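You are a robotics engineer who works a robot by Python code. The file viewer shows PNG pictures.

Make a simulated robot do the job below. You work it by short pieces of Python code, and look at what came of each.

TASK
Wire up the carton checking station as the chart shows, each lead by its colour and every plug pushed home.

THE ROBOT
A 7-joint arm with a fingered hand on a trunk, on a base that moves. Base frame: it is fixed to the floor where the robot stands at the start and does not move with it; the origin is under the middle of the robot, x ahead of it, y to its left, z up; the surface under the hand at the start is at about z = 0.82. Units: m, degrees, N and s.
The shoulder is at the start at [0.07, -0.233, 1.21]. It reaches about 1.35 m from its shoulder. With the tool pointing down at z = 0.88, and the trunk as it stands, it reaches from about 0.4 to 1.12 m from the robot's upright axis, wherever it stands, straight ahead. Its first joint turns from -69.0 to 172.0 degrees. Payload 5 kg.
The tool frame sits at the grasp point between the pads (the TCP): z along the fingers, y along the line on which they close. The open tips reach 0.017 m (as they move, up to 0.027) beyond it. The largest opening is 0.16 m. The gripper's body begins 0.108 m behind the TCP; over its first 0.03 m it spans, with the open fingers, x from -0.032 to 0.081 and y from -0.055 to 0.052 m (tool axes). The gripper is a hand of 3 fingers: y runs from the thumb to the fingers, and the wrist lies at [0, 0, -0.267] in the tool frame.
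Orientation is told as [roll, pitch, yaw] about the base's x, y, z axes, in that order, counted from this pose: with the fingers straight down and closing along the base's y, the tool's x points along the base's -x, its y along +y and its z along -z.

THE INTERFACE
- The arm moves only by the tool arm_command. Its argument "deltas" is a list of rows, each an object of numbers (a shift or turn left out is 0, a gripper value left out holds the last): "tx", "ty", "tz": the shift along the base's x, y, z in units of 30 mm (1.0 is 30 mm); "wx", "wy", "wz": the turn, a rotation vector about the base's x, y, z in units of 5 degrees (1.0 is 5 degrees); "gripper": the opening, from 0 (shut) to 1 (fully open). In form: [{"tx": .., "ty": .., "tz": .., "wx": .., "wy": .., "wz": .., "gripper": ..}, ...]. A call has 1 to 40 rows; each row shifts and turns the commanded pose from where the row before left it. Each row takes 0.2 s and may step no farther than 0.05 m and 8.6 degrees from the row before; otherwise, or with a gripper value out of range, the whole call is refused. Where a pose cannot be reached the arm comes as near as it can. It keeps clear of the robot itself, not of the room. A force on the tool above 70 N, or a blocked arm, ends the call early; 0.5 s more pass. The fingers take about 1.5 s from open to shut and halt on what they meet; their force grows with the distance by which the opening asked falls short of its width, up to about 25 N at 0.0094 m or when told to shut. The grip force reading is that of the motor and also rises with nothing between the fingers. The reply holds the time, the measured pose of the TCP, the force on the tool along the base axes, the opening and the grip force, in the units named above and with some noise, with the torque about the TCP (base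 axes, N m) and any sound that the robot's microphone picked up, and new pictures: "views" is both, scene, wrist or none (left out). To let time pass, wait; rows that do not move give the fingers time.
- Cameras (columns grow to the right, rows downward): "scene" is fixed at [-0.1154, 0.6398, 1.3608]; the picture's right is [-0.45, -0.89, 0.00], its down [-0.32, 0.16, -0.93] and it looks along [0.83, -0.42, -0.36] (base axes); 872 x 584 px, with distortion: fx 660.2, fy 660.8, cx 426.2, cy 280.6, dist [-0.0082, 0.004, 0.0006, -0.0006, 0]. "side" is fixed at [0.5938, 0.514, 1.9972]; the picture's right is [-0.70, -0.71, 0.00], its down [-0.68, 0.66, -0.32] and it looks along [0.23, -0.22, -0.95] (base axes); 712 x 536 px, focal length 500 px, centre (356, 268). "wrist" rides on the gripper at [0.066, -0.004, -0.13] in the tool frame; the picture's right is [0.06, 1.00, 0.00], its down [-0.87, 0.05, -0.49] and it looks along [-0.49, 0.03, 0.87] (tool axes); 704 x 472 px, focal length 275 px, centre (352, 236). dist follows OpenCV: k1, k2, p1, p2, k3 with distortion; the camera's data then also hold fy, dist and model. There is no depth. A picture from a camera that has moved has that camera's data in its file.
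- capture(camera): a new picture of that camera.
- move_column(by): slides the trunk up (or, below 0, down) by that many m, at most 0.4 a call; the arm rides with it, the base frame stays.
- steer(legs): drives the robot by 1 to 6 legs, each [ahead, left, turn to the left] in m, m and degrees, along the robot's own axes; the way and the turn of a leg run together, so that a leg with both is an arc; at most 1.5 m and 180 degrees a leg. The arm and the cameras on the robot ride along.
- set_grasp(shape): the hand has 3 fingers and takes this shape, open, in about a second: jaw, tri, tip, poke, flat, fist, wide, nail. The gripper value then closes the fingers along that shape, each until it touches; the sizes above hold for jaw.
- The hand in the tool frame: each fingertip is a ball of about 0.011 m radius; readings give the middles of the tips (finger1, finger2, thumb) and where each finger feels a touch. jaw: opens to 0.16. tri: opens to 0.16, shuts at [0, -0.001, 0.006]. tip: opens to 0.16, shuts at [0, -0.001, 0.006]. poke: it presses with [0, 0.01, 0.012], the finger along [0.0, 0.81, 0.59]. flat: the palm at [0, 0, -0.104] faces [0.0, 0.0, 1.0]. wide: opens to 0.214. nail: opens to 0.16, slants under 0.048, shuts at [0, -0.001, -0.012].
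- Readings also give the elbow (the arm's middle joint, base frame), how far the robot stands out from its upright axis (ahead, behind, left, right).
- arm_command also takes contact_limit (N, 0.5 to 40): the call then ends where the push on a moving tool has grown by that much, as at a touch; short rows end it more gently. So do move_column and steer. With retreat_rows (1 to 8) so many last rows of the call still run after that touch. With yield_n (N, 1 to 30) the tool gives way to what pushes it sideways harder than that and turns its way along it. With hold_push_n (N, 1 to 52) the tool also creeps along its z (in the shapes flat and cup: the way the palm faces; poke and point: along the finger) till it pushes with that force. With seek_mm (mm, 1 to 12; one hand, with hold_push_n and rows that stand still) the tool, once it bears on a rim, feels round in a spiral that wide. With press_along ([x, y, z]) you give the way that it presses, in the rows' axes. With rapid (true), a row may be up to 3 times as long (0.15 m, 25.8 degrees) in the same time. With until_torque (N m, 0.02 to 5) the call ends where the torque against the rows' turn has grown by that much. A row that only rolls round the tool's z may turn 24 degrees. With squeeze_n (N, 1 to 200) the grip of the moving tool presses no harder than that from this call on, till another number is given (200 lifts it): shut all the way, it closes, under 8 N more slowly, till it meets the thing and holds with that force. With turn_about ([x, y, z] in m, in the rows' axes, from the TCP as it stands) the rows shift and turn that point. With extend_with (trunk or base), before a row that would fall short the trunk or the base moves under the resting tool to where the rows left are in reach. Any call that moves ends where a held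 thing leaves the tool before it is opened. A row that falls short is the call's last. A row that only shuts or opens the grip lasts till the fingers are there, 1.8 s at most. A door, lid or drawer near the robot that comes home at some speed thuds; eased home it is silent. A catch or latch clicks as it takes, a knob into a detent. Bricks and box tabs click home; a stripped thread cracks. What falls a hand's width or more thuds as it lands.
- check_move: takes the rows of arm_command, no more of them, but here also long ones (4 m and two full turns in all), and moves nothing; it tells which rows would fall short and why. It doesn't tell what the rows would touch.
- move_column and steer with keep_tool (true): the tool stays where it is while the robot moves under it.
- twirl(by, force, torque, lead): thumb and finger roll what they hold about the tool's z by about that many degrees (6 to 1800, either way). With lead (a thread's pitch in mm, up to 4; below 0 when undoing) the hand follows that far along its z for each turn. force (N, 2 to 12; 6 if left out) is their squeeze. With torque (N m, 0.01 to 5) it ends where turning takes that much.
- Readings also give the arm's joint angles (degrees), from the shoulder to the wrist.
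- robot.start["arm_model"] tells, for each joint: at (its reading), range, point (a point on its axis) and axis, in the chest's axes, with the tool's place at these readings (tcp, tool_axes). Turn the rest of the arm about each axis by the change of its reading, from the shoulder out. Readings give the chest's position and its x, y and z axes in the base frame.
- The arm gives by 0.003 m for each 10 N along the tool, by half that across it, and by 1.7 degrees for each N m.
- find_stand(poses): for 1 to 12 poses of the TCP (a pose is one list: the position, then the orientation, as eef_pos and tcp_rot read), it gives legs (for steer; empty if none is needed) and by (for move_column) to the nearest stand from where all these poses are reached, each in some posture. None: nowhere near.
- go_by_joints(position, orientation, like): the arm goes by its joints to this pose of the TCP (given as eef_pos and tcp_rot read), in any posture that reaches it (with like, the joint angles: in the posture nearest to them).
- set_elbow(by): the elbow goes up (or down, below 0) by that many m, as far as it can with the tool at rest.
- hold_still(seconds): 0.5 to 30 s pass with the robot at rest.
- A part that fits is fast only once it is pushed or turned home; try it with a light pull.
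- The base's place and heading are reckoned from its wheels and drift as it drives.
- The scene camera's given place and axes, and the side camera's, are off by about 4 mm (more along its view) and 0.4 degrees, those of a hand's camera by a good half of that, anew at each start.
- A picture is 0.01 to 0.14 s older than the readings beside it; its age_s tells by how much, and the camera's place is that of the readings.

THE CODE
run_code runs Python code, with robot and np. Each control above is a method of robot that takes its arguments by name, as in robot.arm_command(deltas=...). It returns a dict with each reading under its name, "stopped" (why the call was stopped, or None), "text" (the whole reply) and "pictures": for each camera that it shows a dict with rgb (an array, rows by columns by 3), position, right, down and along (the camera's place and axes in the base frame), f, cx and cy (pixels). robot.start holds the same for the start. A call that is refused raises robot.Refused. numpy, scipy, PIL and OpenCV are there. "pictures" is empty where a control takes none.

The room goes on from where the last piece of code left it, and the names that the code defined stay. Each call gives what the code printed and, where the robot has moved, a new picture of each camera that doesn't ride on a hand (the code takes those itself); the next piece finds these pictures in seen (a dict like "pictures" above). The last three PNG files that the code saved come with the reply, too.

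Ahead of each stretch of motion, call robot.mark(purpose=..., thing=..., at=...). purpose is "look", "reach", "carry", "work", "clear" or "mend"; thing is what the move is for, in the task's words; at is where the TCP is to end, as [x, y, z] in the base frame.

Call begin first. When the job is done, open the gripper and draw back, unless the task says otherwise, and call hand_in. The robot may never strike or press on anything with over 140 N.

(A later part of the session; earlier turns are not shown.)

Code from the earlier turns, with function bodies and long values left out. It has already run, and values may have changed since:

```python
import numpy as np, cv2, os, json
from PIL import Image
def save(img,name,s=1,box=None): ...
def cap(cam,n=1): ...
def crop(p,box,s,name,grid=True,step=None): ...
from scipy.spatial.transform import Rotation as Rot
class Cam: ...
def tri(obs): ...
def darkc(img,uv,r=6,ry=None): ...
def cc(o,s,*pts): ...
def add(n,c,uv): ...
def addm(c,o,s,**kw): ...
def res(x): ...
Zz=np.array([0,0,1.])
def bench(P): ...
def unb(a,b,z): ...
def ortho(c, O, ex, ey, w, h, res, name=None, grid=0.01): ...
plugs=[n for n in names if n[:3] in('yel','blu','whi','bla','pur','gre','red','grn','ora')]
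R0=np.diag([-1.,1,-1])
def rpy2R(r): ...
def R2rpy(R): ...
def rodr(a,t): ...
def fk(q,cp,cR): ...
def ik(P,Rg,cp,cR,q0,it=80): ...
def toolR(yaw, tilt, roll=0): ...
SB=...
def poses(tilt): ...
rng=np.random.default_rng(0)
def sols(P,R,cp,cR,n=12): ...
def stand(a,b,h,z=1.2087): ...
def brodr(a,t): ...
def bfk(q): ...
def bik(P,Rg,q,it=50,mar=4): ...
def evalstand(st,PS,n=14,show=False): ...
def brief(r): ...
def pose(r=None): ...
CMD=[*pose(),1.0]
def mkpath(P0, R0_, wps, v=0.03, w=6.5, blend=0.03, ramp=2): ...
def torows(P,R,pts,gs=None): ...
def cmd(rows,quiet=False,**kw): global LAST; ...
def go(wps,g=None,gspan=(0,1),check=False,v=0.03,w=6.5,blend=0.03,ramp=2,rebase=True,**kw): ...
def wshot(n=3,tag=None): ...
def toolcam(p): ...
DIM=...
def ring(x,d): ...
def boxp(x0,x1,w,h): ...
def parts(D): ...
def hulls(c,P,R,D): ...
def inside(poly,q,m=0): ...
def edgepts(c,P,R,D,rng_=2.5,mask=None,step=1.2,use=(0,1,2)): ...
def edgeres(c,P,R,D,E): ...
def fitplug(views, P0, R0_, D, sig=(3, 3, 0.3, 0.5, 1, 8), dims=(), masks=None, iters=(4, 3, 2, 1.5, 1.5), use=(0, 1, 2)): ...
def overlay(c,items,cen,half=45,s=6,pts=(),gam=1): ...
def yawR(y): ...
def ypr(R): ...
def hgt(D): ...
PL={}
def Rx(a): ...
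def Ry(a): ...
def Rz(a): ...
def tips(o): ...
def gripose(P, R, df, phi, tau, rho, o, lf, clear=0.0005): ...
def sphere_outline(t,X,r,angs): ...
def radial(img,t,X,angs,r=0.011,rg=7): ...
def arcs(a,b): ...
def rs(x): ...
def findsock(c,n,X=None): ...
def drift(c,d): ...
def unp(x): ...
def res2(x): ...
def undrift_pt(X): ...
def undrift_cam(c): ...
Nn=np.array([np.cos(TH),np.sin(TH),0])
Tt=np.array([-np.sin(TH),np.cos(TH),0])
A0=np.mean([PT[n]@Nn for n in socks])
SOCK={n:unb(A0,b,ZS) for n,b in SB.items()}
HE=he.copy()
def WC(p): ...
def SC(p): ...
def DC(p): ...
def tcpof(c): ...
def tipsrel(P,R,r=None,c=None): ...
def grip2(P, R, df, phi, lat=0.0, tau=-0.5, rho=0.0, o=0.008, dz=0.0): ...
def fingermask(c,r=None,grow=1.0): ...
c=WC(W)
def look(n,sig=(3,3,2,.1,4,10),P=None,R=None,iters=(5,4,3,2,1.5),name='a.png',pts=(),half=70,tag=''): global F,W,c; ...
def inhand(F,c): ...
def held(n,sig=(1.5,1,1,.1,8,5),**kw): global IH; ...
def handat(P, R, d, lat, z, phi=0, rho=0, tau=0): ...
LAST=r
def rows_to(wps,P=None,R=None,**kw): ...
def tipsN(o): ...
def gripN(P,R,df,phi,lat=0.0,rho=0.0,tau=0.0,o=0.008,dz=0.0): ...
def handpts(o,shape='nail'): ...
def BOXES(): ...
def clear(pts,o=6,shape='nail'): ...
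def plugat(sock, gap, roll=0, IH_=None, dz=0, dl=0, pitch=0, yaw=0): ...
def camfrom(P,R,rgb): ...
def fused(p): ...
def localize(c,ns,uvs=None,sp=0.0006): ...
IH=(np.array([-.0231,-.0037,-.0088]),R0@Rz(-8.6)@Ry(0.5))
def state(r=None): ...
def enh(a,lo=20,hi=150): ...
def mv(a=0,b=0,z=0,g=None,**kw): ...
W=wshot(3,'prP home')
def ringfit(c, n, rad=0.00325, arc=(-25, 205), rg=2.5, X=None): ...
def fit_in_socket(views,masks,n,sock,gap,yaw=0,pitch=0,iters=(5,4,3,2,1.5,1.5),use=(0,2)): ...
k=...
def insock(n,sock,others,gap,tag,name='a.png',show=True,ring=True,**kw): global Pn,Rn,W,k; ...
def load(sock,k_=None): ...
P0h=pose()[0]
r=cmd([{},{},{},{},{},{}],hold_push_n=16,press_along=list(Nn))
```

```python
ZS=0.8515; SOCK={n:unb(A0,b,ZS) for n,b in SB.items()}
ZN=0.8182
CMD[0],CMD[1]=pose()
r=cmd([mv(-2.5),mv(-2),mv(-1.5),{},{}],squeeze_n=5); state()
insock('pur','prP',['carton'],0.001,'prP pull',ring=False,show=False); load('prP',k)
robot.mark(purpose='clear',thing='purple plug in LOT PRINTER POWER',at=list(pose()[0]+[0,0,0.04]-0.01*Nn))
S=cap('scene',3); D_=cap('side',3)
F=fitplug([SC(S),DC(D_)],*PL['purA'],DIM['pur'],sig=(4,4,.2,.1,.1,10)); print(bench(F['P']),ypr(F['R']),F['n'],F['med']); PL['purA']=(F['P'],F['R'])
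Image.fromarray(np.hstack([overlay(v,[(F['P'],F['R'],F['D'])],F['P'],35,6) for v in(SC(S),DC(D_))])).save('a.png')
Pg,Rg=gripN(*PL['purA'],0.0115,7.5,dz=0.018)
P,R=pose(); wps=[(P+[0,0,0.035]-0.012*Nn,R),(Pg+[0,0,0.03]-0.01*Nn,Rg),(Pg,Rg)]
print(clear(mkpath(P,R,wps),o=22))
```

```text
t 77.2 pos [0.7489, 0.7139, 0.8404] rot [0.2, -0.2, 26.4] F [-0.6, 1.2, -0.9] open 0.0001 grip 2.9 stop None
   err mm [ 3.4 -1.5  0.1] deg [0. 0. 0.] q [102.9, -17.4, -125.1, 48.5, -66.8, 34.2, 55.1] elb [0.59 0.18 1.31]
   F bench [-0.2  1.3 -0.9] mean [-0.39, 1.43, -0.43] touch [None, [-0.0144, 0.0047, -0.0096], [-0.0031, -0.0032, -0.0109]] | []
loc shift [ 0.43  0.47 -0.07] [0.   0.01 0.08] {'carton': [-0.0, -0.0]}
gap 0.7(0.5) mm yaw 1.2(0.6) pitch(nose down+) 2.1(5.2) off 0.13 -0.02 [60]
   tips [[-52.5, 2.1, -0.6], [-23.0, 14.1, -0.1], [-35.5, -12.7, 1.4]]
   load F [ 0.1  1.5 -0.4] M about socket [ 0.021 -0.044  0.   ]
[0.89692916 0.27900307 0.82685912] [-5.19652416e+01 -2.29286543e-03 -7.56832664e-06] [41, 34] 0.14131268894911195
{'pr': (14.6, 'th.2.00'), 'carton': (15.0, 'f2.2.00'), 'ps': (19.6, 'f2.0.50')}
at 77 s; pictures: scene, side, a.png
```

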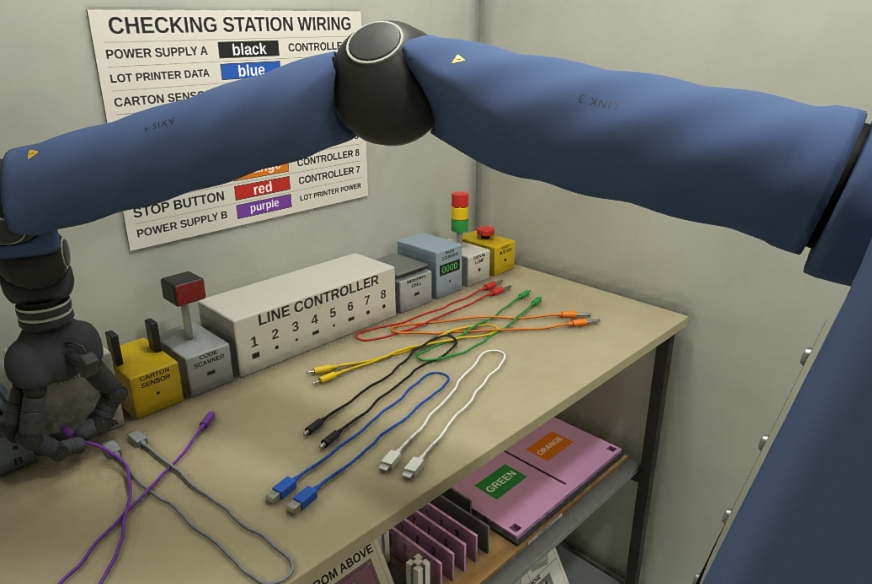

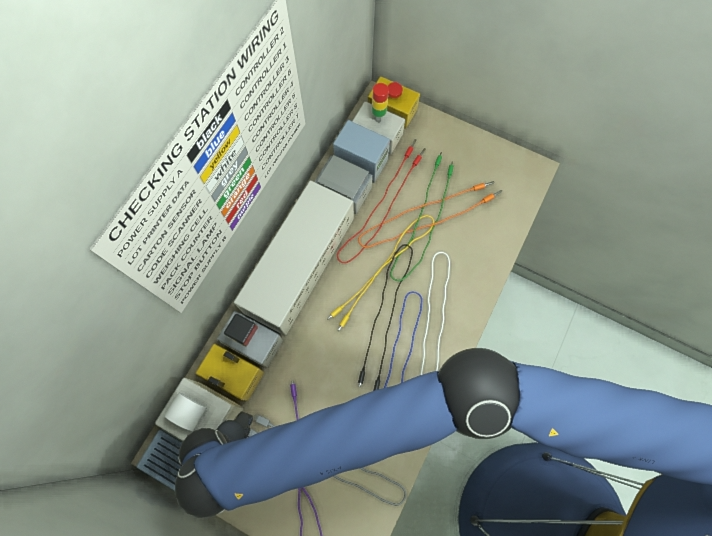

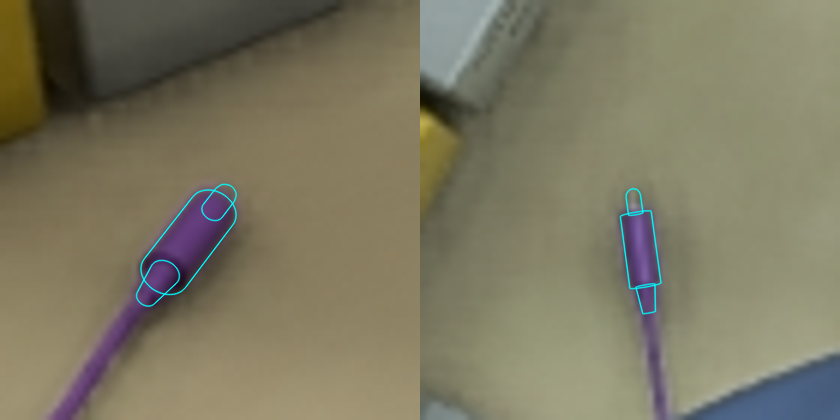

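```python
def release_to(wps,o=22,o2=None,v=0.025,w=6.5,blend=0.02,lift=0.035,back=0.008,check=True,shape='nail',pre=None):
    P,R=pose(); CMD[0],CMD[1]=P,R
    wps=[(P+[0,0,lift]-back*Nn,R)]+wps; pts=mkpath(P,R,wps,v=v,w=w,blend=blend)
    n=len(pts); gs=[None]*n
    if o2 is not None:
        for i in range(3,n): gs[i]=(o+(o2-o)*min(1,(i-2)/max(1,n-7)))/160
    rows=[dict(gripper=o/160)]+torows(P,R,pts,gs)
    cl=clear(pts[2:],o=max(o,o2 or 0),shape=shape); print(cl)
    if check:
        t=robot.check_move(deltas=rows)['text']
        if 'every row is in reach' not in t: print(t); return None
    return cmd(rows)
robot.mark(purpose='reach',thing='purple lead, second plug',at=list(Pg))
r=release_to([(Pg+[0,0,0.03]-0.01*Nn,Rg),(Pg,Rg)])
F=look('purA',sig=(4,4,.2,.1,.1,10),iters=(6,5,4,3,2,1.5),half=87)
```

```text
{'carton': (15.0, 'f2.2.00'), 'pr': (21.7, 'f2.2.00'), 'ps': (25.6, 'f2.1.00')}
t 81.9 pos [0.7468, 0.5549, 0.8373] rot [-0.1, -0.1, -26.7] F [0.0, 0.0, 0.7] open 0.0208 grip 0.2 stop None
   err mm [-0.2  2.4  1.1] deg [-0.1 -0.  -0. ] q [103.0, 2.9, -114.6, 73.1, -70.7, 19.0, 109.5] elb [ 0.61 -0.01  1.32]
purA [0.8978 0.2782 0.8269] ypr [-52.5   0.    0. ] med 0.22 [127] sd [0.17 0.1  0.19 0.1  0.1  0.28]
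[[-43.9, 17.3, 22.2], [-13.6, 22.4, 24.0], [-22.6, -23.0, 25.1]]
at 82 s; pictures: scene, side, a.png
```

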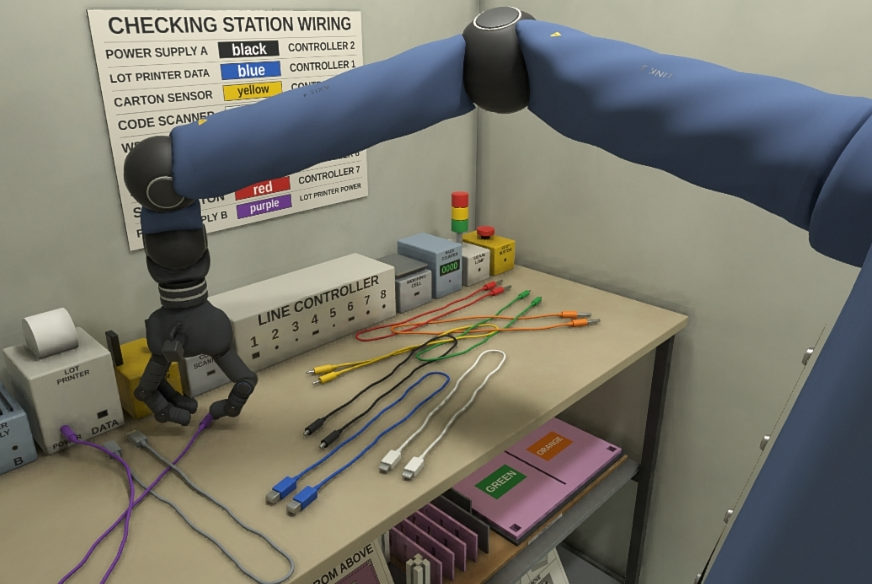

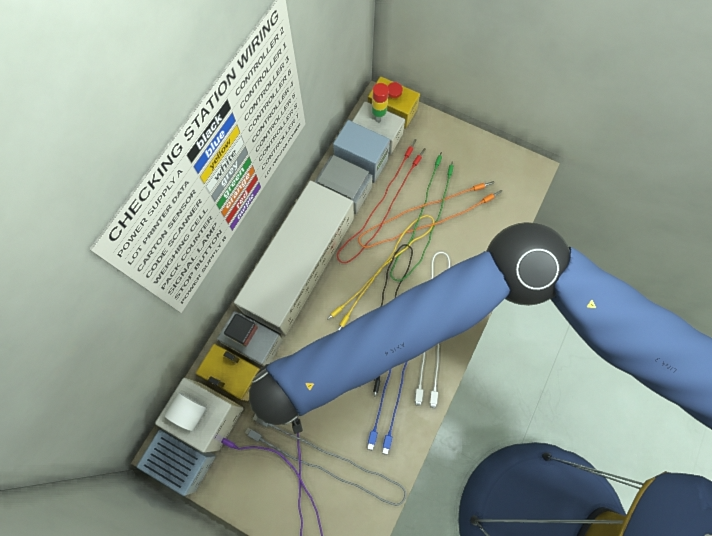

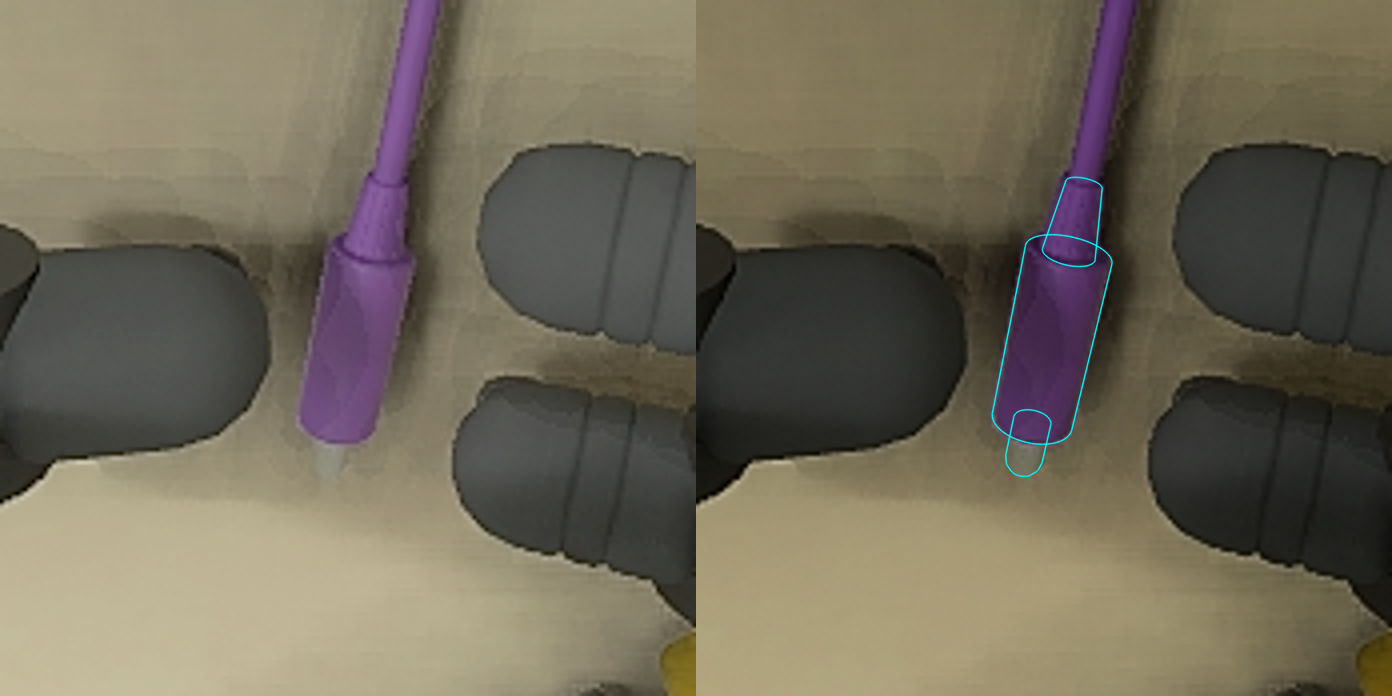

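```python
ZT=0.8206
def pickN(n,df=0.0115,phi=7.5,lat=0.0005,push=4,sq=5,lift=True,rho=0):
    global IH,F
    k_=fused(W); Fk=fitplug([k_],np.r_[F['P'][:2],ZT+hgt(F['D'])/2],F['R'],F['D'],sig=(3,3,.2,.1,.1,5),masks=[fingermask(k_)],iters=(3,2,1.5)); PL[n]=(Fk['P'],Fk['R'])
    P,R=tcpof(k_); CMD[0],CMD[1]=P,R
    Pg,Rg=gripN(*PL[n],df,phi,lat=lat,rho=rho)
    r=cmd(rows_to([(Pg+[0,0,0.006],Rg),(Pg+[0,0,0.001],Rg)],P,R,v=0.007,w=3,ramp=1,blend=0.004),quiet=True)
    r=cmd([{},{}],hold_push_n=push,quiet=True); print('down',r['eef_pos'],r['wrist_force'],r.get('touch'))
    r=cmd([dict(gripper=0),{},{}],hold_push_n=push,squeeze_n=sq); state()
    F=look(n,sig=(3,3,.5,.1,1,10),name='b.png'); IH=inhand(F,c); print('in hand',(IH[0]*1000).round(1),Rot.from_matrix(R0@IH[1]).as_euler('ZYX',degrees=True).round(1))
    global Wg; Wg=W
pickN('purA')
```

```text
down [0.7481, 0.5545, 0.8189] [-0.1, 0.6, 3.5] [[0.0155, 0.0199, -0.0021], [-0.0154, 0.0193, -0.0014], [0.0008, -0.0226, -0.0015]]
t 85.0 pos [0.7492, 0.5556, 0.8187] rot [0.1, 0.0, -27.3] F [0.2, 2.3, 6.9] open 0.0044 grip 3.9 stop None
   err mm [ 1.5  1.8 -0.5] deg [ 0.1 -0.  -0.2] q [101.6, 2.8, -114.8, 72.5, -70.1, 17.9, 109.6] elb [ 0.6  -0.01  1.31]
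   F bench [0.9 2.1 6.9] mean [0.59, 0.86, 4.26] touch [[0.0149, 0.01, -0.003], [-0.0141, 0.0061, -0.006], [-0.0018, -0.0092, -0.0067]] | []
purA [0.8979 0.2783 0.8268] ypr [-50.4  -0.3   0. ] med 0.24 [76] sd [0.38 0.12 0.45 0.1  0.85 0.38]
[[-40.8, 10.5, 3.4], [-10.2, 14.0, 3.3], [-23.2, -15.5, 5.5]]
in hand [-24.6  -2.7  -7.6] [-5.4 -0.2  0. ]
at 85 s; pictures: scene, side, b.png
```

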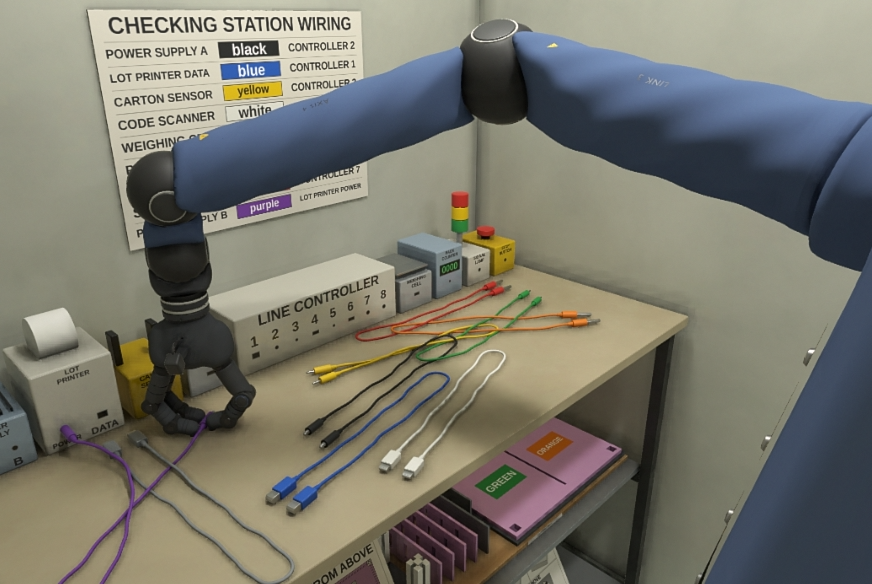

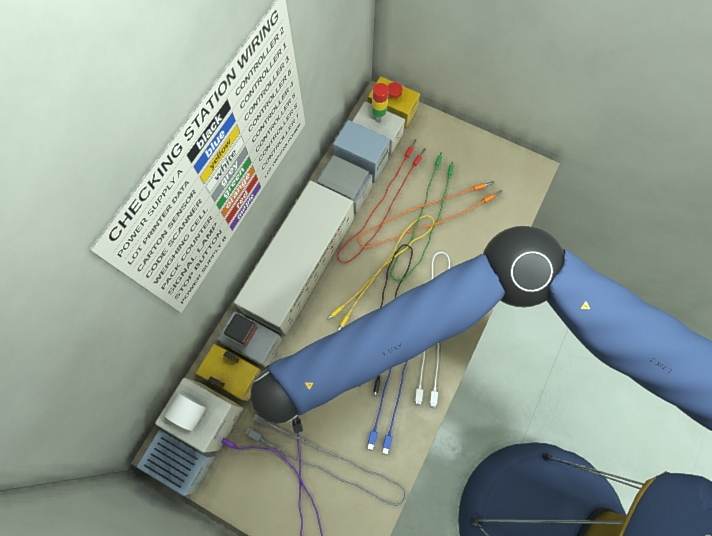

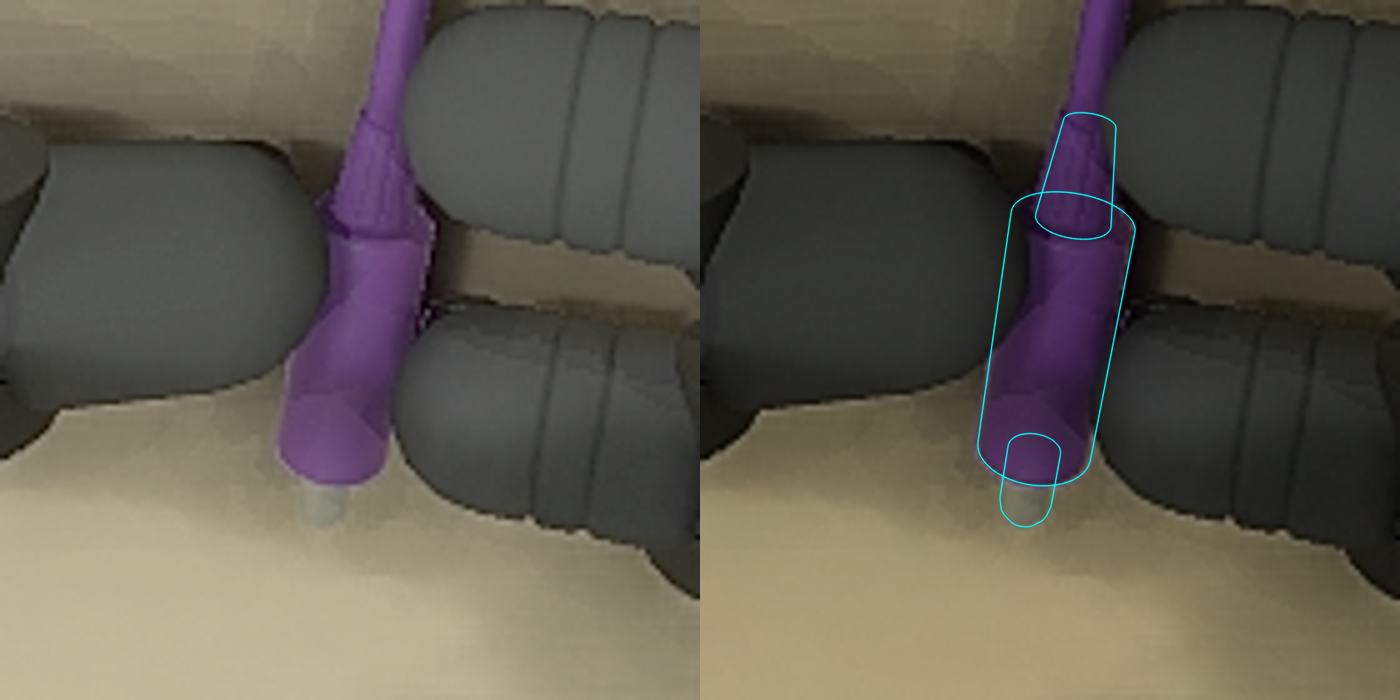

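```python
DONE={'prP':'pur'}; LYING=[n for n in plugs if n[:3]!='pur']
def plugdist(X,P,R,D):
    q=(X-P)@R; ds=[]
    if D['k']=='r': rr=np.hypot(q[:,1],q[:,2]); ds.append(np.hypot(np.maximum(0,rr-D['w']/2),np.maximum(0,np.maximum(q[:,0],-D['L']-q[:,0]))))
    else: ds.append(np.linalg.norm(np.maximum(0,np.abs(q+[D['L']/2,0,0])-np.array([D['L'],D['w'],D['h']])/2),axis=1))
    rr=np.hypot(q[:,1],q[:,2]); ds.append(np.hypot(np.maximum(0,rr-.003),np.maximum(0,np.maximum(q[:,0]-D['pl'],-D['L']-D['bl']-q[:,0]))))
    return np.min(ds,0)
_clear0=clear
def clear(pts,o=6,shape='nail',skip=(),top=4):
    S,nm=handpts(o,shape); out={}
    for P,R in pts:
        X=S[:,:3]@R.T+P; B=np.c_[X@Nn,X@Tt,X[:,2]]; ds={}
        for k_,(a0,a1,b0,b1,z1) in BOXES().items(): ds[k_]=np.linalg.norm(np.maximum(0,np.maximum([a0,b0,0]-B,B-[a1,b1,z1])),axis=1)
        for s,kd in DONE.items(): ds['@'+s]=plugdist(X,SOCK[s],yawR(0),DIM[kd])
        for n in LYING: ds[n]=plugdist(X,*PL[n],DIM[n[:3]])
        ds['table']=X[:,2]-ZT
        for k_,d in ds.items():
            if k_ in skip: continue
            d=d-S[:,3]; i=d.argmin()
            if k_ not in out or d[i]*1000<out[k_][0]: out[k_]=(round(float(d[i]*1000),1),nm[i])
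    return dict(sorted(out.items(),key=lambda kv:kv[1][0])[:top])
def armpts(r=None):
    r=r or LAST; p,R,pts,_=fk(np.array(r['joint angles']),np.array(r['chest position']),np.array(r['chest axes']).T); return {j:bench(pts[j]).round(3).tolist() for j in(3,4,5)}
IH=(IH[0]+[0,-0.0004,0.0003],R0@Rz(-7.0))
for ro in (0,-5,-8): print(ro,clear([plugat('psB',0,roll=ro)],o=3),clear([plugat('psB',0.002,roll=ro)],o=16))
ROLL=-6
Pp,Rp=plugat('psB',0.0095+0.006,roll=ROLL)
robot.mark(purpose='carry',thing='purple lead, second plug',at=list(Pp))
P,R=pose(); CMD[0],CMD[1]=P,R
r=cmd([dict(tz=z/30) for z in (4,8,10,12)]); state()
P,R=pose()
wps=[(P+[0,0,0.02]-0.015*Nn+0.02*Tt,R),(Pp-Nn*0.03+Zz*0.028-Tt*0.01,Rp),(Pp-Nn*0.012+Zz*0.003,Rp),(Pp,Rp)]
print(clear(mkpath(P,R,wps,blend=0.015),skip=['table']))
r=go(wps,v=0.022,blend=0.015,squeeze_n=22); state(); print(r['fingertips'],armpts())
F=held('purA',sig=(1.5,1,1,.1,3,5),pts=[SOCK['psB']],half=58)
Image.fromarray(enh(np.hstack([crop(Wg,(318,190,378,300),7,None),crop(W,(318,190,378,300),7,None)]))).save('b.png'); save(W['rgb'],'c.png',1.5)
```

```text
0 {'ps': (0.9, 'f2.0.00'), 'pr': (1.5, 'th.2.00'), '@prP': (2.5, 'th.1.00'), 'table': (25.4, 'th.0.00')} {'@prP': (-2.5, 'th.1.00'), 'pr': (2.7, 'th.2.00'), 'ps': (3.7, 'f2.0.00'), 'wallL': (19.2, 'f2.2.00')}
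-5 {'ps': (0.9, 'f2.0.00'), 'pr': (1.5, 'th.2.00'), '@prP': (5.6, 'th.1.00'), 'wallL': (21.2, 'f2.2.00')} {'@prP': (1.4, 'th.1.00'), 'pr': (2.7, 'th.2.00'), 'ps': (3.7, 'f2.0.00'), 'wallL': (14.7, 'f2.2.00')}
-8 {'ps': (0.9, 'f2.0.00'), 'pr': (1.5, 'th.2.00'), '@prP': (7.6, 'th.1.00'), 'wallL': (9.4, 'wrist')} {'pr': (2.7, 'th.2.00'), 'ps': (3.7, 'f2.0.00'), '@prP': (3.8, 'th.1.00'), 'wallL': (9.4, 'wrist')}
t 86.4 pos [0.7488, 0.5534, 0.8506] rot [0.0, 0.0, -27.3] F [0.1, -0.1, 0.0] open 0.0045 grip 5.0 stop None
   err mm [-1.1 -2.  -2.1] deg [-0.1  0.   0. ] q [103.3, 3.2, -113.5, 72.9, -72.0, 19.1, 109.3] elb [ 0.6  -0.02  1.32]
   F bench [ 0.1 -0.1  0. ] mean None touch [[0.0119, 0.0034, -0.0081], [-0.0132, 0.0025, -0.0099], [-0.0011, -0.0057, -0.0101]] | []
{'@prP': (6.8, 'th.1.00'), 'ps': (16.6, 'f2.0.00'), 'pr': (16.8, 'th.2.00'), 'wallL': (18.4, 'wrist')}
t 89.8 pos [0.7043, 0.7414, 0.8694] rot [-5.6, 0.3, 21.8] F [0.4, 0.0, -0.5] open 0.0013 grip 15.0 stop None
   err mm [-31.5 -21.2  25.2] deg [ 0.5 -0.3 -3. ] q [100.3, -22.7, -114.7, 40.5, -83.2, 24.5, 52.0] elb [0.58 0.23 1.28]
   F bench [ 0.4 -0.1 -0.5] mean None touch [[0.0122, 0.0037, -0.0085], [-0.0137, 0.0046, -0.0084], [-0.0019, -0.0051, -0.0089]] | []
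[[0.0154, 0.011, -0.0116], [-0.0152, 0.0111, -0.0107], [-0.0002, -0.0129, -0.0128]] {3: [0.578, 0.235, 1.282], 4: [0.859, 0.549, 1.221], 5: [0.892, 0.518, 1.138]}
purA [0.921  0.491  0.8779] ypr [-3.2 -2.8 -5.7] med 0.26 [58] sd [0.64 0.11 0.77 0.1  1.1  0.28]
[[-41.3, 8.9, 5.0], [-11.0, 13.0, 2.9], [-22.7, -12.8, 5.5]]
in hand [-24.6  -3.2  -8.3] [-7.4 -2.4  0. ]
at 91 s; pictures: scene, side, a.png, b.png, c.png
```

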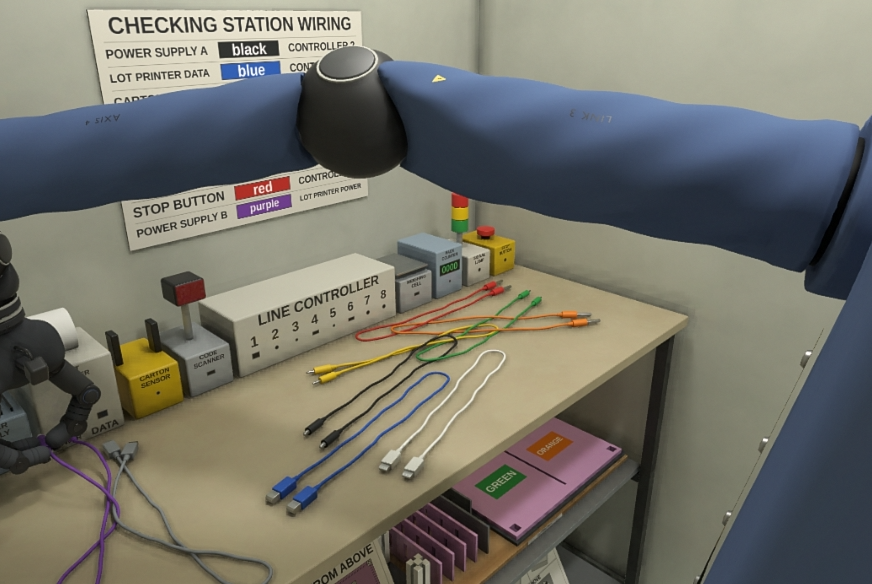

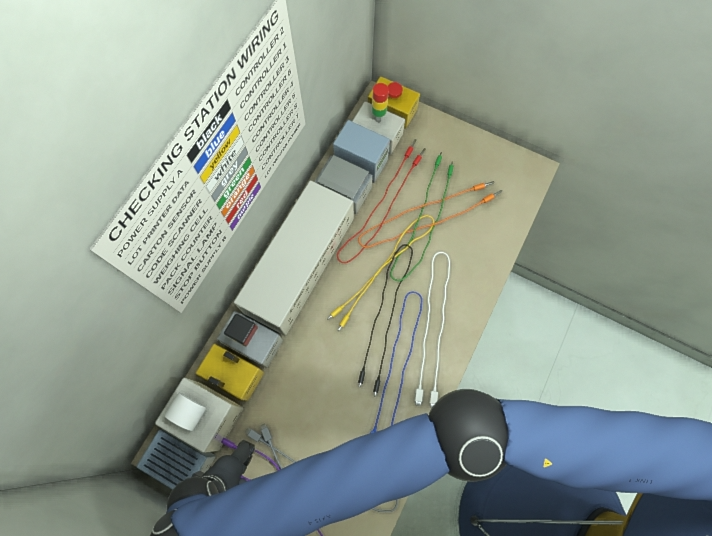

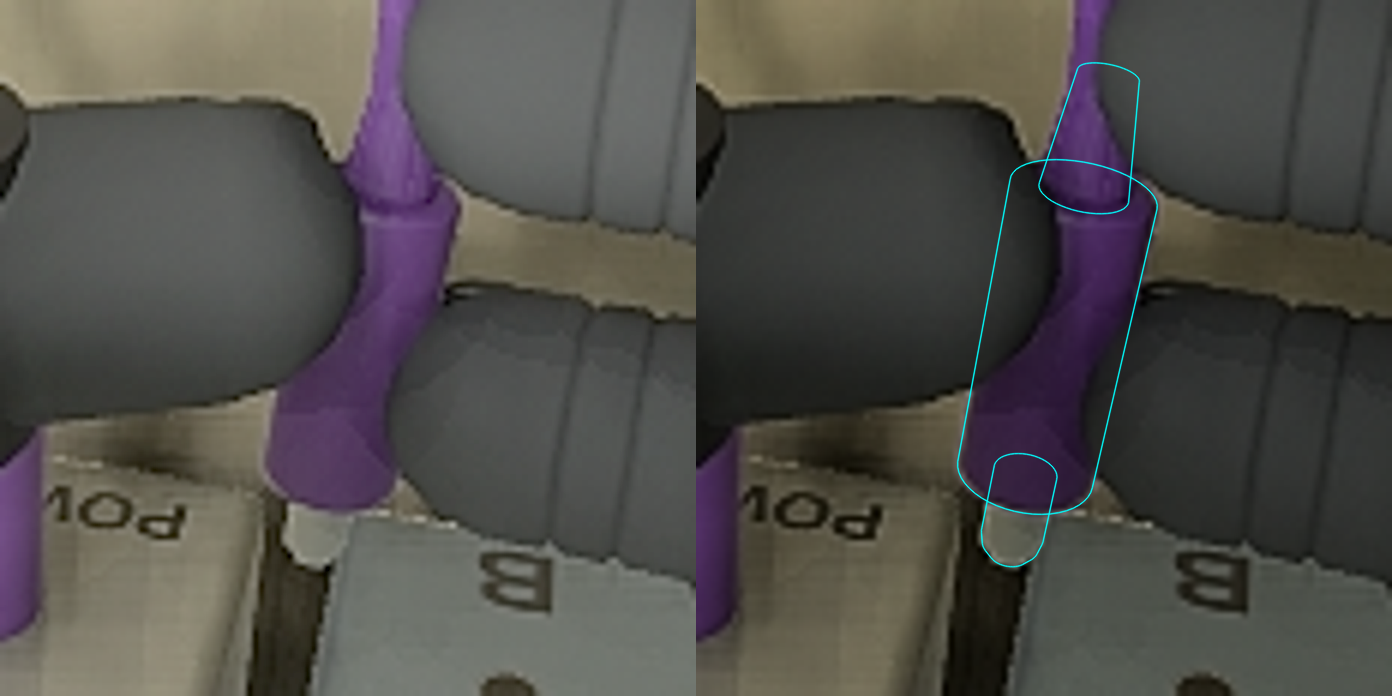

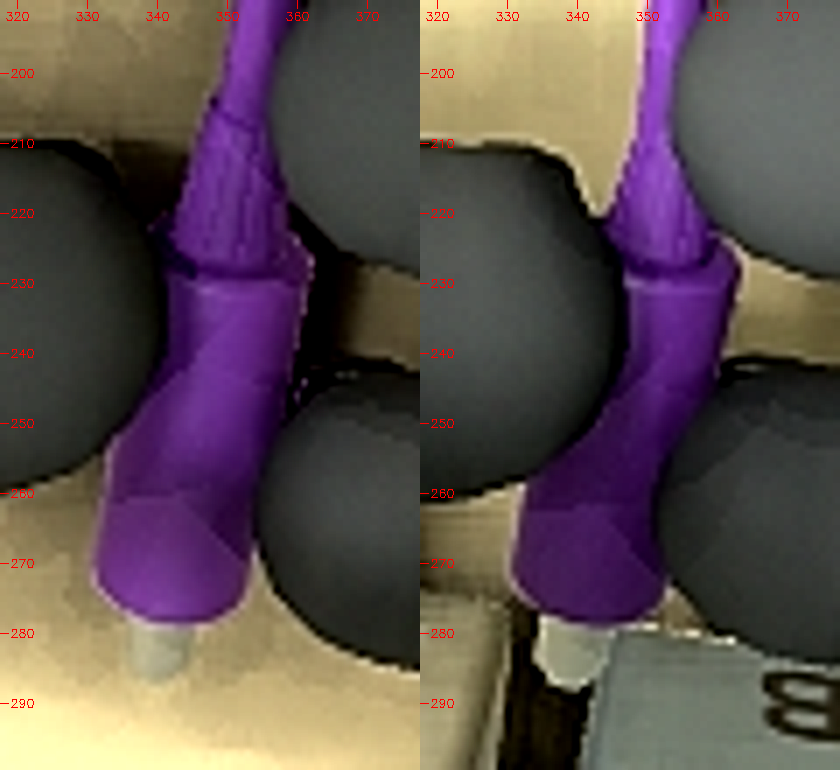

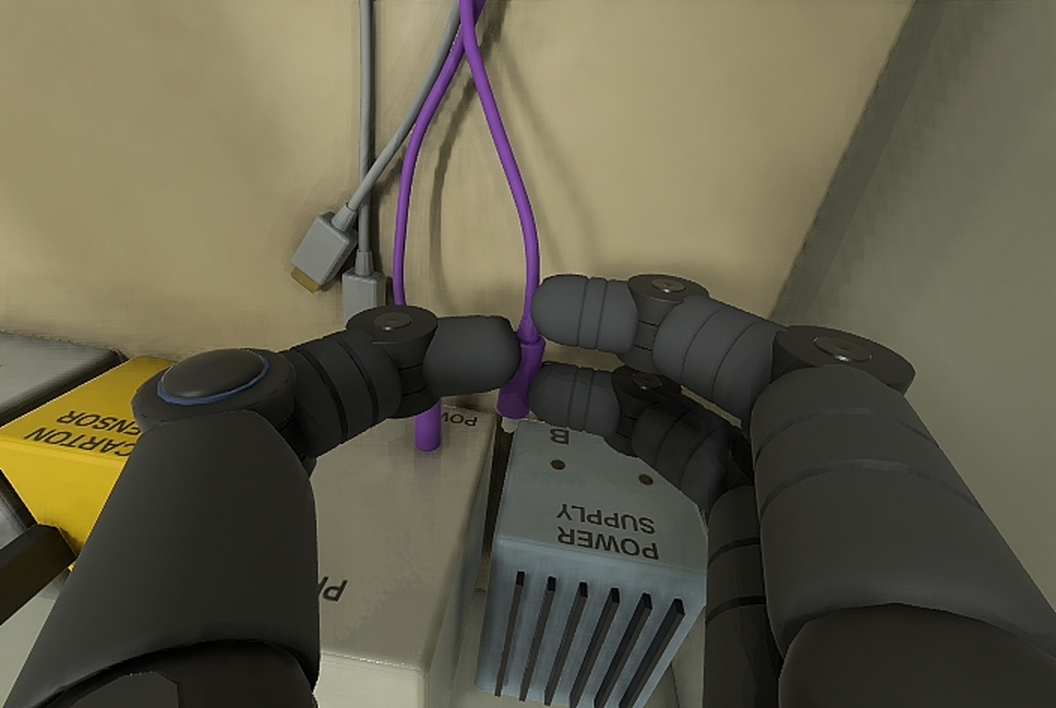

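```python
print(LAST['text'][-600:])
c=fused(W)
for n,uv in(('psB',(558/1.5,464/1.5)),('psA',(646/1.5,479/1.5))):
    u=darkc(c.rgb,uv,8,7); print(n,u,bench(c.onplane(u,A0*Nn,Nn)).round(4),bench(c.onz(u,ZS)).round(4))
def handR(yaw,roll=0,phi=7.5): return yawR(yaw)@Rx(roll)@Rz(phi)@R0
def taskposes():
    d={n:(PL[n][0]-PL[n][1][:,0]*.024-[0,0,.008],PL[n][1]@Rz(7.5)@R0) for n in LYING}
    for n in SB:
        if n not in DONE:
            ro={'psA':27,'psB':-3}.get(n,0); d[n]=(SOCK[n]-Nn*.024-handR(0,ro)@[0,0,-.008],handR(0,ro))
    return d
def evalstand(st,PS,n=20,show=False,mar=5):
    c_,cR_=stand(*st); ks=list(PS)
    P=np.repeat([(PS[k_][0]-c_)@cR_ for k_ in ks],n,0); Rg_=np.repeat([cR_.T@PS[k_][1] for k_ in ks],n,0)
    q0=np.array([100,10,-110,80,-65,10,0.])+rng.normal(0,22,(len(P),7)); q0[:,6]=rng.uniform(-100,170,len(P))
    q,ok,pts=bik(P,Rg_,q0,35,mar); Wp_=pts@cR_.T+c_; eb=Wp_[:,3]@Tt; wb=Wp_[:,4]@Tt; out={}
    good=ok&(Wp_[:,3,2]>1.05)&(eb>-0.46)&(q[:,2]<0)&(wb<0.545)&(wb>-0.51)
    for i,k_ in enumerate(ks):
        j=np.where(good[i*n:(i+1)*n])[0]+i*n; out[k_]=len(j)
        if show and len(j):
            jj=j[np.argsort(Wp_[j,3,2])]; print(k_,len(j),*[(q[x].round(0).astype(int).tolist(),'eb %.2f ez %.2f wb %.3f'%(eb[x],Wp_[x,3,2],wb[x])) for x in(jj[0],jj[-1])])
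        elif show: print(k_,'none')
    return out
TP=taskposes(); print(bench(np.array(LAST['chest position'])))
left={k_:TP[k_] for k_ in ['psA','psB','prD','greB','blaA','bluB','whiB','yelA','c1','c4','c6','weigh']}; right={k_:TP[k_] for k_ in ['redA','grnB','oraA','oraB','count','stop','c8']}
for a in (0.01,0.08,0.15):
  for b in (0.28,0.36):
    for h in (-6,6,18):
        o=evalstand((a,b,h,1.208),left); o2=evalstand((a,b,h,1.208),right); print(a,b,h,o['psA'],o['psB'],sorted(o.items(),key=lambda kv:kv[1])[:2],sorted(o2.items(),key=lambda kv:kv[1])[:3])
```

```text
046, -0.0084], [-0.0019, -0.0051, -0.0089]]
joint angles: [100.3, -22.7, -114.7, 40.5, -83.2, 24.5, 52.0]
elbow: [0.4772, 0.3984, 1.2815]
out of reach, approached as far as the arm can: row 11 (row 11: joint 2, 5 at its end (1 is at the shoulder); short by 0.01 m and 2.0 degrees)
joints allow a turn about the tool's z of: [120.0, -230.0]
trunk travel left (down, up): [-0.598, 0.342]
robot x, y, heading: [-0.078, 0.2672, 11.7]
stands out: [0.922, 0.28, 0.428, 0.323]
chest position: [-0.0709, 0.2672, 1.2071]
chest axes: [[0.9781, 0.208, -0.0053], [-0.208, 0.9781, -0.0002], [0.0051, 0.0013, 1.0]]
psB [372.02579043 309.88655462] [0.969  0.5131 0.8509] [0.9685 0.513  0.8515]
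psA [430.66842717 319.84498785] [0.969  0.5535 0.851 ] [0.9685 0.5533 0.8515]
[0.01421617 0.2760807  1.2071    ]
0.01 0.28 -6 20 0 [('psB', 0), ('whiB', 15)] [('stop', 0), ('oraB', 3), ('oraA', 11)]
0.01 0.28 6 19 0 [('psB', 0), ('whiB', 17)] [('oraB', 0), ('oraA', 7), ('redA', 17)]
0.01 0.28 18 18 18 [('greB', 17), ('psA', 18)] [('grnB', 0), ('oraB', 2), ('oraA', 9)]
0.01 0.36 -6 19 0 [('psB', 0), ('blaA', 16)] [('redA', 0), ('stop', 0), ('oraB', 11)]
0.01 0.36 6 19 1 [('psB', 1), ('blaA', 16)] [('stop', 0), ('oraA', 8), ('oraB', 10)]
0.01 0.36 18 20 20 [('greB', 19), ('bluB', 19)] [('grnB', 0), ('stop', 0), ('oraA', 9)]
0.08 0.28 -6 20 0 [('psB', 0), ('bluB', 15)] [('oraA', 0), ('oraB', 0), ('grnB', 13)]
0.08 0.28 6 18 17 [('psB', 17), ('bluB', 17)] [('oraA', 0), ('oraB', 0), ('redA', 13)]
0.08 0.28 18 19 19 [('whiB', 0), ('prD', 17)] [('oraA', 0), ('oraB', 1), ('redA', 12)]
0.08 0.36 -6 20 10 [('psB', 10), ('blaA', 17)] [('stop', 0), ('oraA', 12), ('grnB', 13)]
0.08 0.36 6 19 19 [('bluB', 16), ('psA', 19)] [('oraA', 0), ('oraB', 0), ('grnB', 15)]
0.08 0.36 18 19 19 [('whiB', 0), ('blaA', 18)] [('oraA', 5), ('oraB', 10), ('redA', 13)]
0.15 0.28 -6 20 19 [('whiB', 0), ('bluB', 17)] [('oraA', 0), ('oraB', 0), ('grnB', 2)]
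0.15 0.28 6 20 20 [('whiB', 0), ('prD', 18)] [('grnB', 0), ('oraA', 0), ('oraB', 0)]
0.15 0.28 18 20 19 [('bluB', 0), ('whiB', 0)] [('redA', 0), ('grnB', 0), ('oraA', 0)]
0.15 0.36 -6 20 18 [('whiB', 0), ('psB', 18)] [('grnB', 12), ('redA', 13), ('oraA', 15)]
0.15 0.36 6 19 20 [('whiB', 0), ('bluB', 16)] [('grnB', 0), ('oraA', 7), ('oraB', 11)]
0.15 0.36 18 20 20 [('bluB', 0), ('whiB', 0)] [('redA', 0), ('count', 0), ('stop', 0)]
at 91 s; pictures: none, as the robot has not moved
```

```python
SB['psA']=0.5531; SB['psB']=0.5127; SOCK={n:unb(A0,b,ZS) for n,b in SB.items()}
TP=taskposes(); TP['psA']=(SOCK['psA']-Nn*.026+[0,0,.004],handR(0,10))
for st in[(0.08,0.31,8,1.208),(0.09,0.34,10,1.208)]:
    print(st); evalstand(st,{k_:TP[k_] for k_ in['psB','psA','prD','whiB','bluB','yelA','c6','weigh']},40,True)
c=fused(W)
# left wall: its foot is hidden, the bench's left edge and the wall's shadow line are seen
for uv in((912/1.5,2),(772/1.5,318/1.5)): print('bench edge',bench(c.onz(uv,ZT)).round(4))
```

```text
(0.08, 0.31, 8, 1.208)
psB 40 ([99, 3, -110, 66, -79, 15, 63], 'eb 0.17 ez 1.29 wb 0.539') ([115, -6, -142, 74, -45, 37, 83], 'eb 0.24 ez 1.42 wb 0.530')
psA 37 ([91, 9, -93, 69, -79, 6, 61], 'eb 0.12 ez 1.22 wb 0.494') ([110, 4, -128, 76, -47, 29, 79], 'eb 0.16 ez 1.38 wb 0.495')
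prD 37 ([98, 17, -105, 78, -79, 10, 62], 'eb 0.04 ez 1.28 wb 0.408') ([117, 6, -142, 84, -43, 31, 80], 'eb 0.13 ez 1.44 wb 0.405')
whiB 37 ([100, 52, -107, 139, -79, -3, -20], 'eb -0.27 ez 1.26 wb 0.144') ([111, 48, -123, 139, -68, -3, -20], 'eb -0.25 ez 1.34 wb 0.144')
bluB 35 ([97, 36, -104, 128, -79, -1, -9], 'eb -0.14 ez 1.26 wb 0.277') ([125, 19, -142, 130, -41, 5, -4], 'eb -0.01 ez 1.50 wb 0.275')
yelA 39 ([98, 49, -107, 99, -79, 4, -22], 'eb -0.25 ez 1.26 wb 0.076') ([119, 39, -142, 102, -54, 16, -14], 'eb -0.19 ez 1.41 wb 0.083')
c6 39 ([103, 52, -112, 88, -79, 8, 35], 'eb -0.28 ez 1.28 wb -0.033') ([119, 45, -142, 91, -59, 20, 43], 'eb -0.23 ez 1.39 wb -0.022')
weigh 40 ([105, 60, -116, 79, -79, 10, 19], 'eb -0.33 ez 1.28 wb -0.196') ([119, 54, -142, 82, -65, 20, 25], 'eb -0.31 ez 1.35 wb -0.183')
(0.09, 0.34, 10, 1.208)
psB 40 ([99, 10, -109, 73, -79, 13, 66], 'eb 0.16 ez 1.29 wb 0.537') ([116, 0, -142, 80, -45, 34, 83], 'eb 0.24 ez 1.43 wb 0.529')
psA 40 ([91, 15, -92, 76, -79, 5, 63], 'eb 0.11 ez 1.22 wb 0.493') ([116, 5, -140, 84, -33, 31, 88], 'eb 0.19 ez 1.43 wb 0.488')
prD 39 ([98, 23, -105, 84, -79, 9, 63], 'eb 0.03 ez 1.28 wb 0.407') ([118, 12, -142, 89, -44, 28, 79], 'eb 0.12 ez 1.44 wb 0.405')
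whiB none
bluB 35 ([98, 41, -105, 132, -79, -2, -9], 'eb -0.14 ez 1.26 wb 0.277') ([125, 26, -142, 133, -45, 2, -6], 'eb -0.03 ez 1.48 wb 0.276')
yelA 39 ([100, 55, -108, 102, -79, 4, -23], 'eb -0.25 ez 1.26 wb 0.076') ([120, 46, -142, 104, -57, 14, -17], 'eb -0.19 ez 1.39 wb 0.083')
c6 40 ([105, 58, -114, 90, -79, 8, 34], 'eb -0.27 ez 1.28 wb -0.033') ([121, 51, -142, 92, -62, 18, 40], 'eb -0.23 ez 1.38 wb -0.023')
weigh 39 ([108, 65, -119, 80, -79, 10, 17], 'eb -0.32 ez 1.28 wb -0.196') ([121, 60, -142, 82, -68, 18, 21], 'eb -0.30 ez 1.34 wb -0.185')
bench edge [0.7896 0.5906 0.8206]
bench edge [0.8947 0.5922 0.8206]
at 91 s; pictures: none, as the robot has not moved
```

```python
OFF=np.zeros(4)
def _corr(P,R): Rr=Rz(OFF[3]); o=np.array([0.8,0.4,0]); return Rr@(P-o)+o+OFF[:3],Rr@R
def pose(r=None):
    r=r or LAST; return _corr(np.array(r['eef_pos'],float),rpy2R(r['tcp_rot']))
def WC(p):
    c=Cam(p).adj(HE); c.p,c.R=_corr(c.p,c.R); c.sm=None; return c
Wb=W; cb=fused(W)
r=robot.steer(legs=[[0.073,0.031,14.1]],keep_tool=True); LAST=r; brief(r); print(r['stopped'],r['robot x, y, heading'],r['joint angles'],armpts(),r.get('touch'))
W=wshot(3,'after steer 2'); c=fused(W)
for n in('psB','psA'): print(n,findsock(c,n)-c.proj(SOCK[n]))
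k=localize(c,['psB','psA'],sp=0.003); save(W['rgb'],'a.png',1.2)
```

```text
t 97.6 pos [0.7041, 0.7411, 0.8697] rot [-5.4, 0.2, 21.9] F [-0.1, -0.2, 0.0] open 0.0012 grip 15.0 stop None
None [-0.0189, 0.3163, 26.2] [101.5, 7.4, -106.1, 78.7, -83.2, 12.4, 74.3] {3: [0.738, 0.132, 1.307], 4: [0.869, 0.53, 1.23], 5: [0.89, 0.517, 1.139]} [[0.0123, 0.0034, -0.0068], [-0.0143, 0.0046, -0.0079], [-0.002, -0.0049, -0.0082]]
psB [-5.09524344  0.65350626]
psA [-5.57989319  0.72225494]
loc shift [-1.49  3.28  0.14] [-0.    0.    0.02] {'psB': [0.0, -0.0], 'psA': [-0.2, 0.1]}
at 98 s; pictures: scene, side, a.png
```

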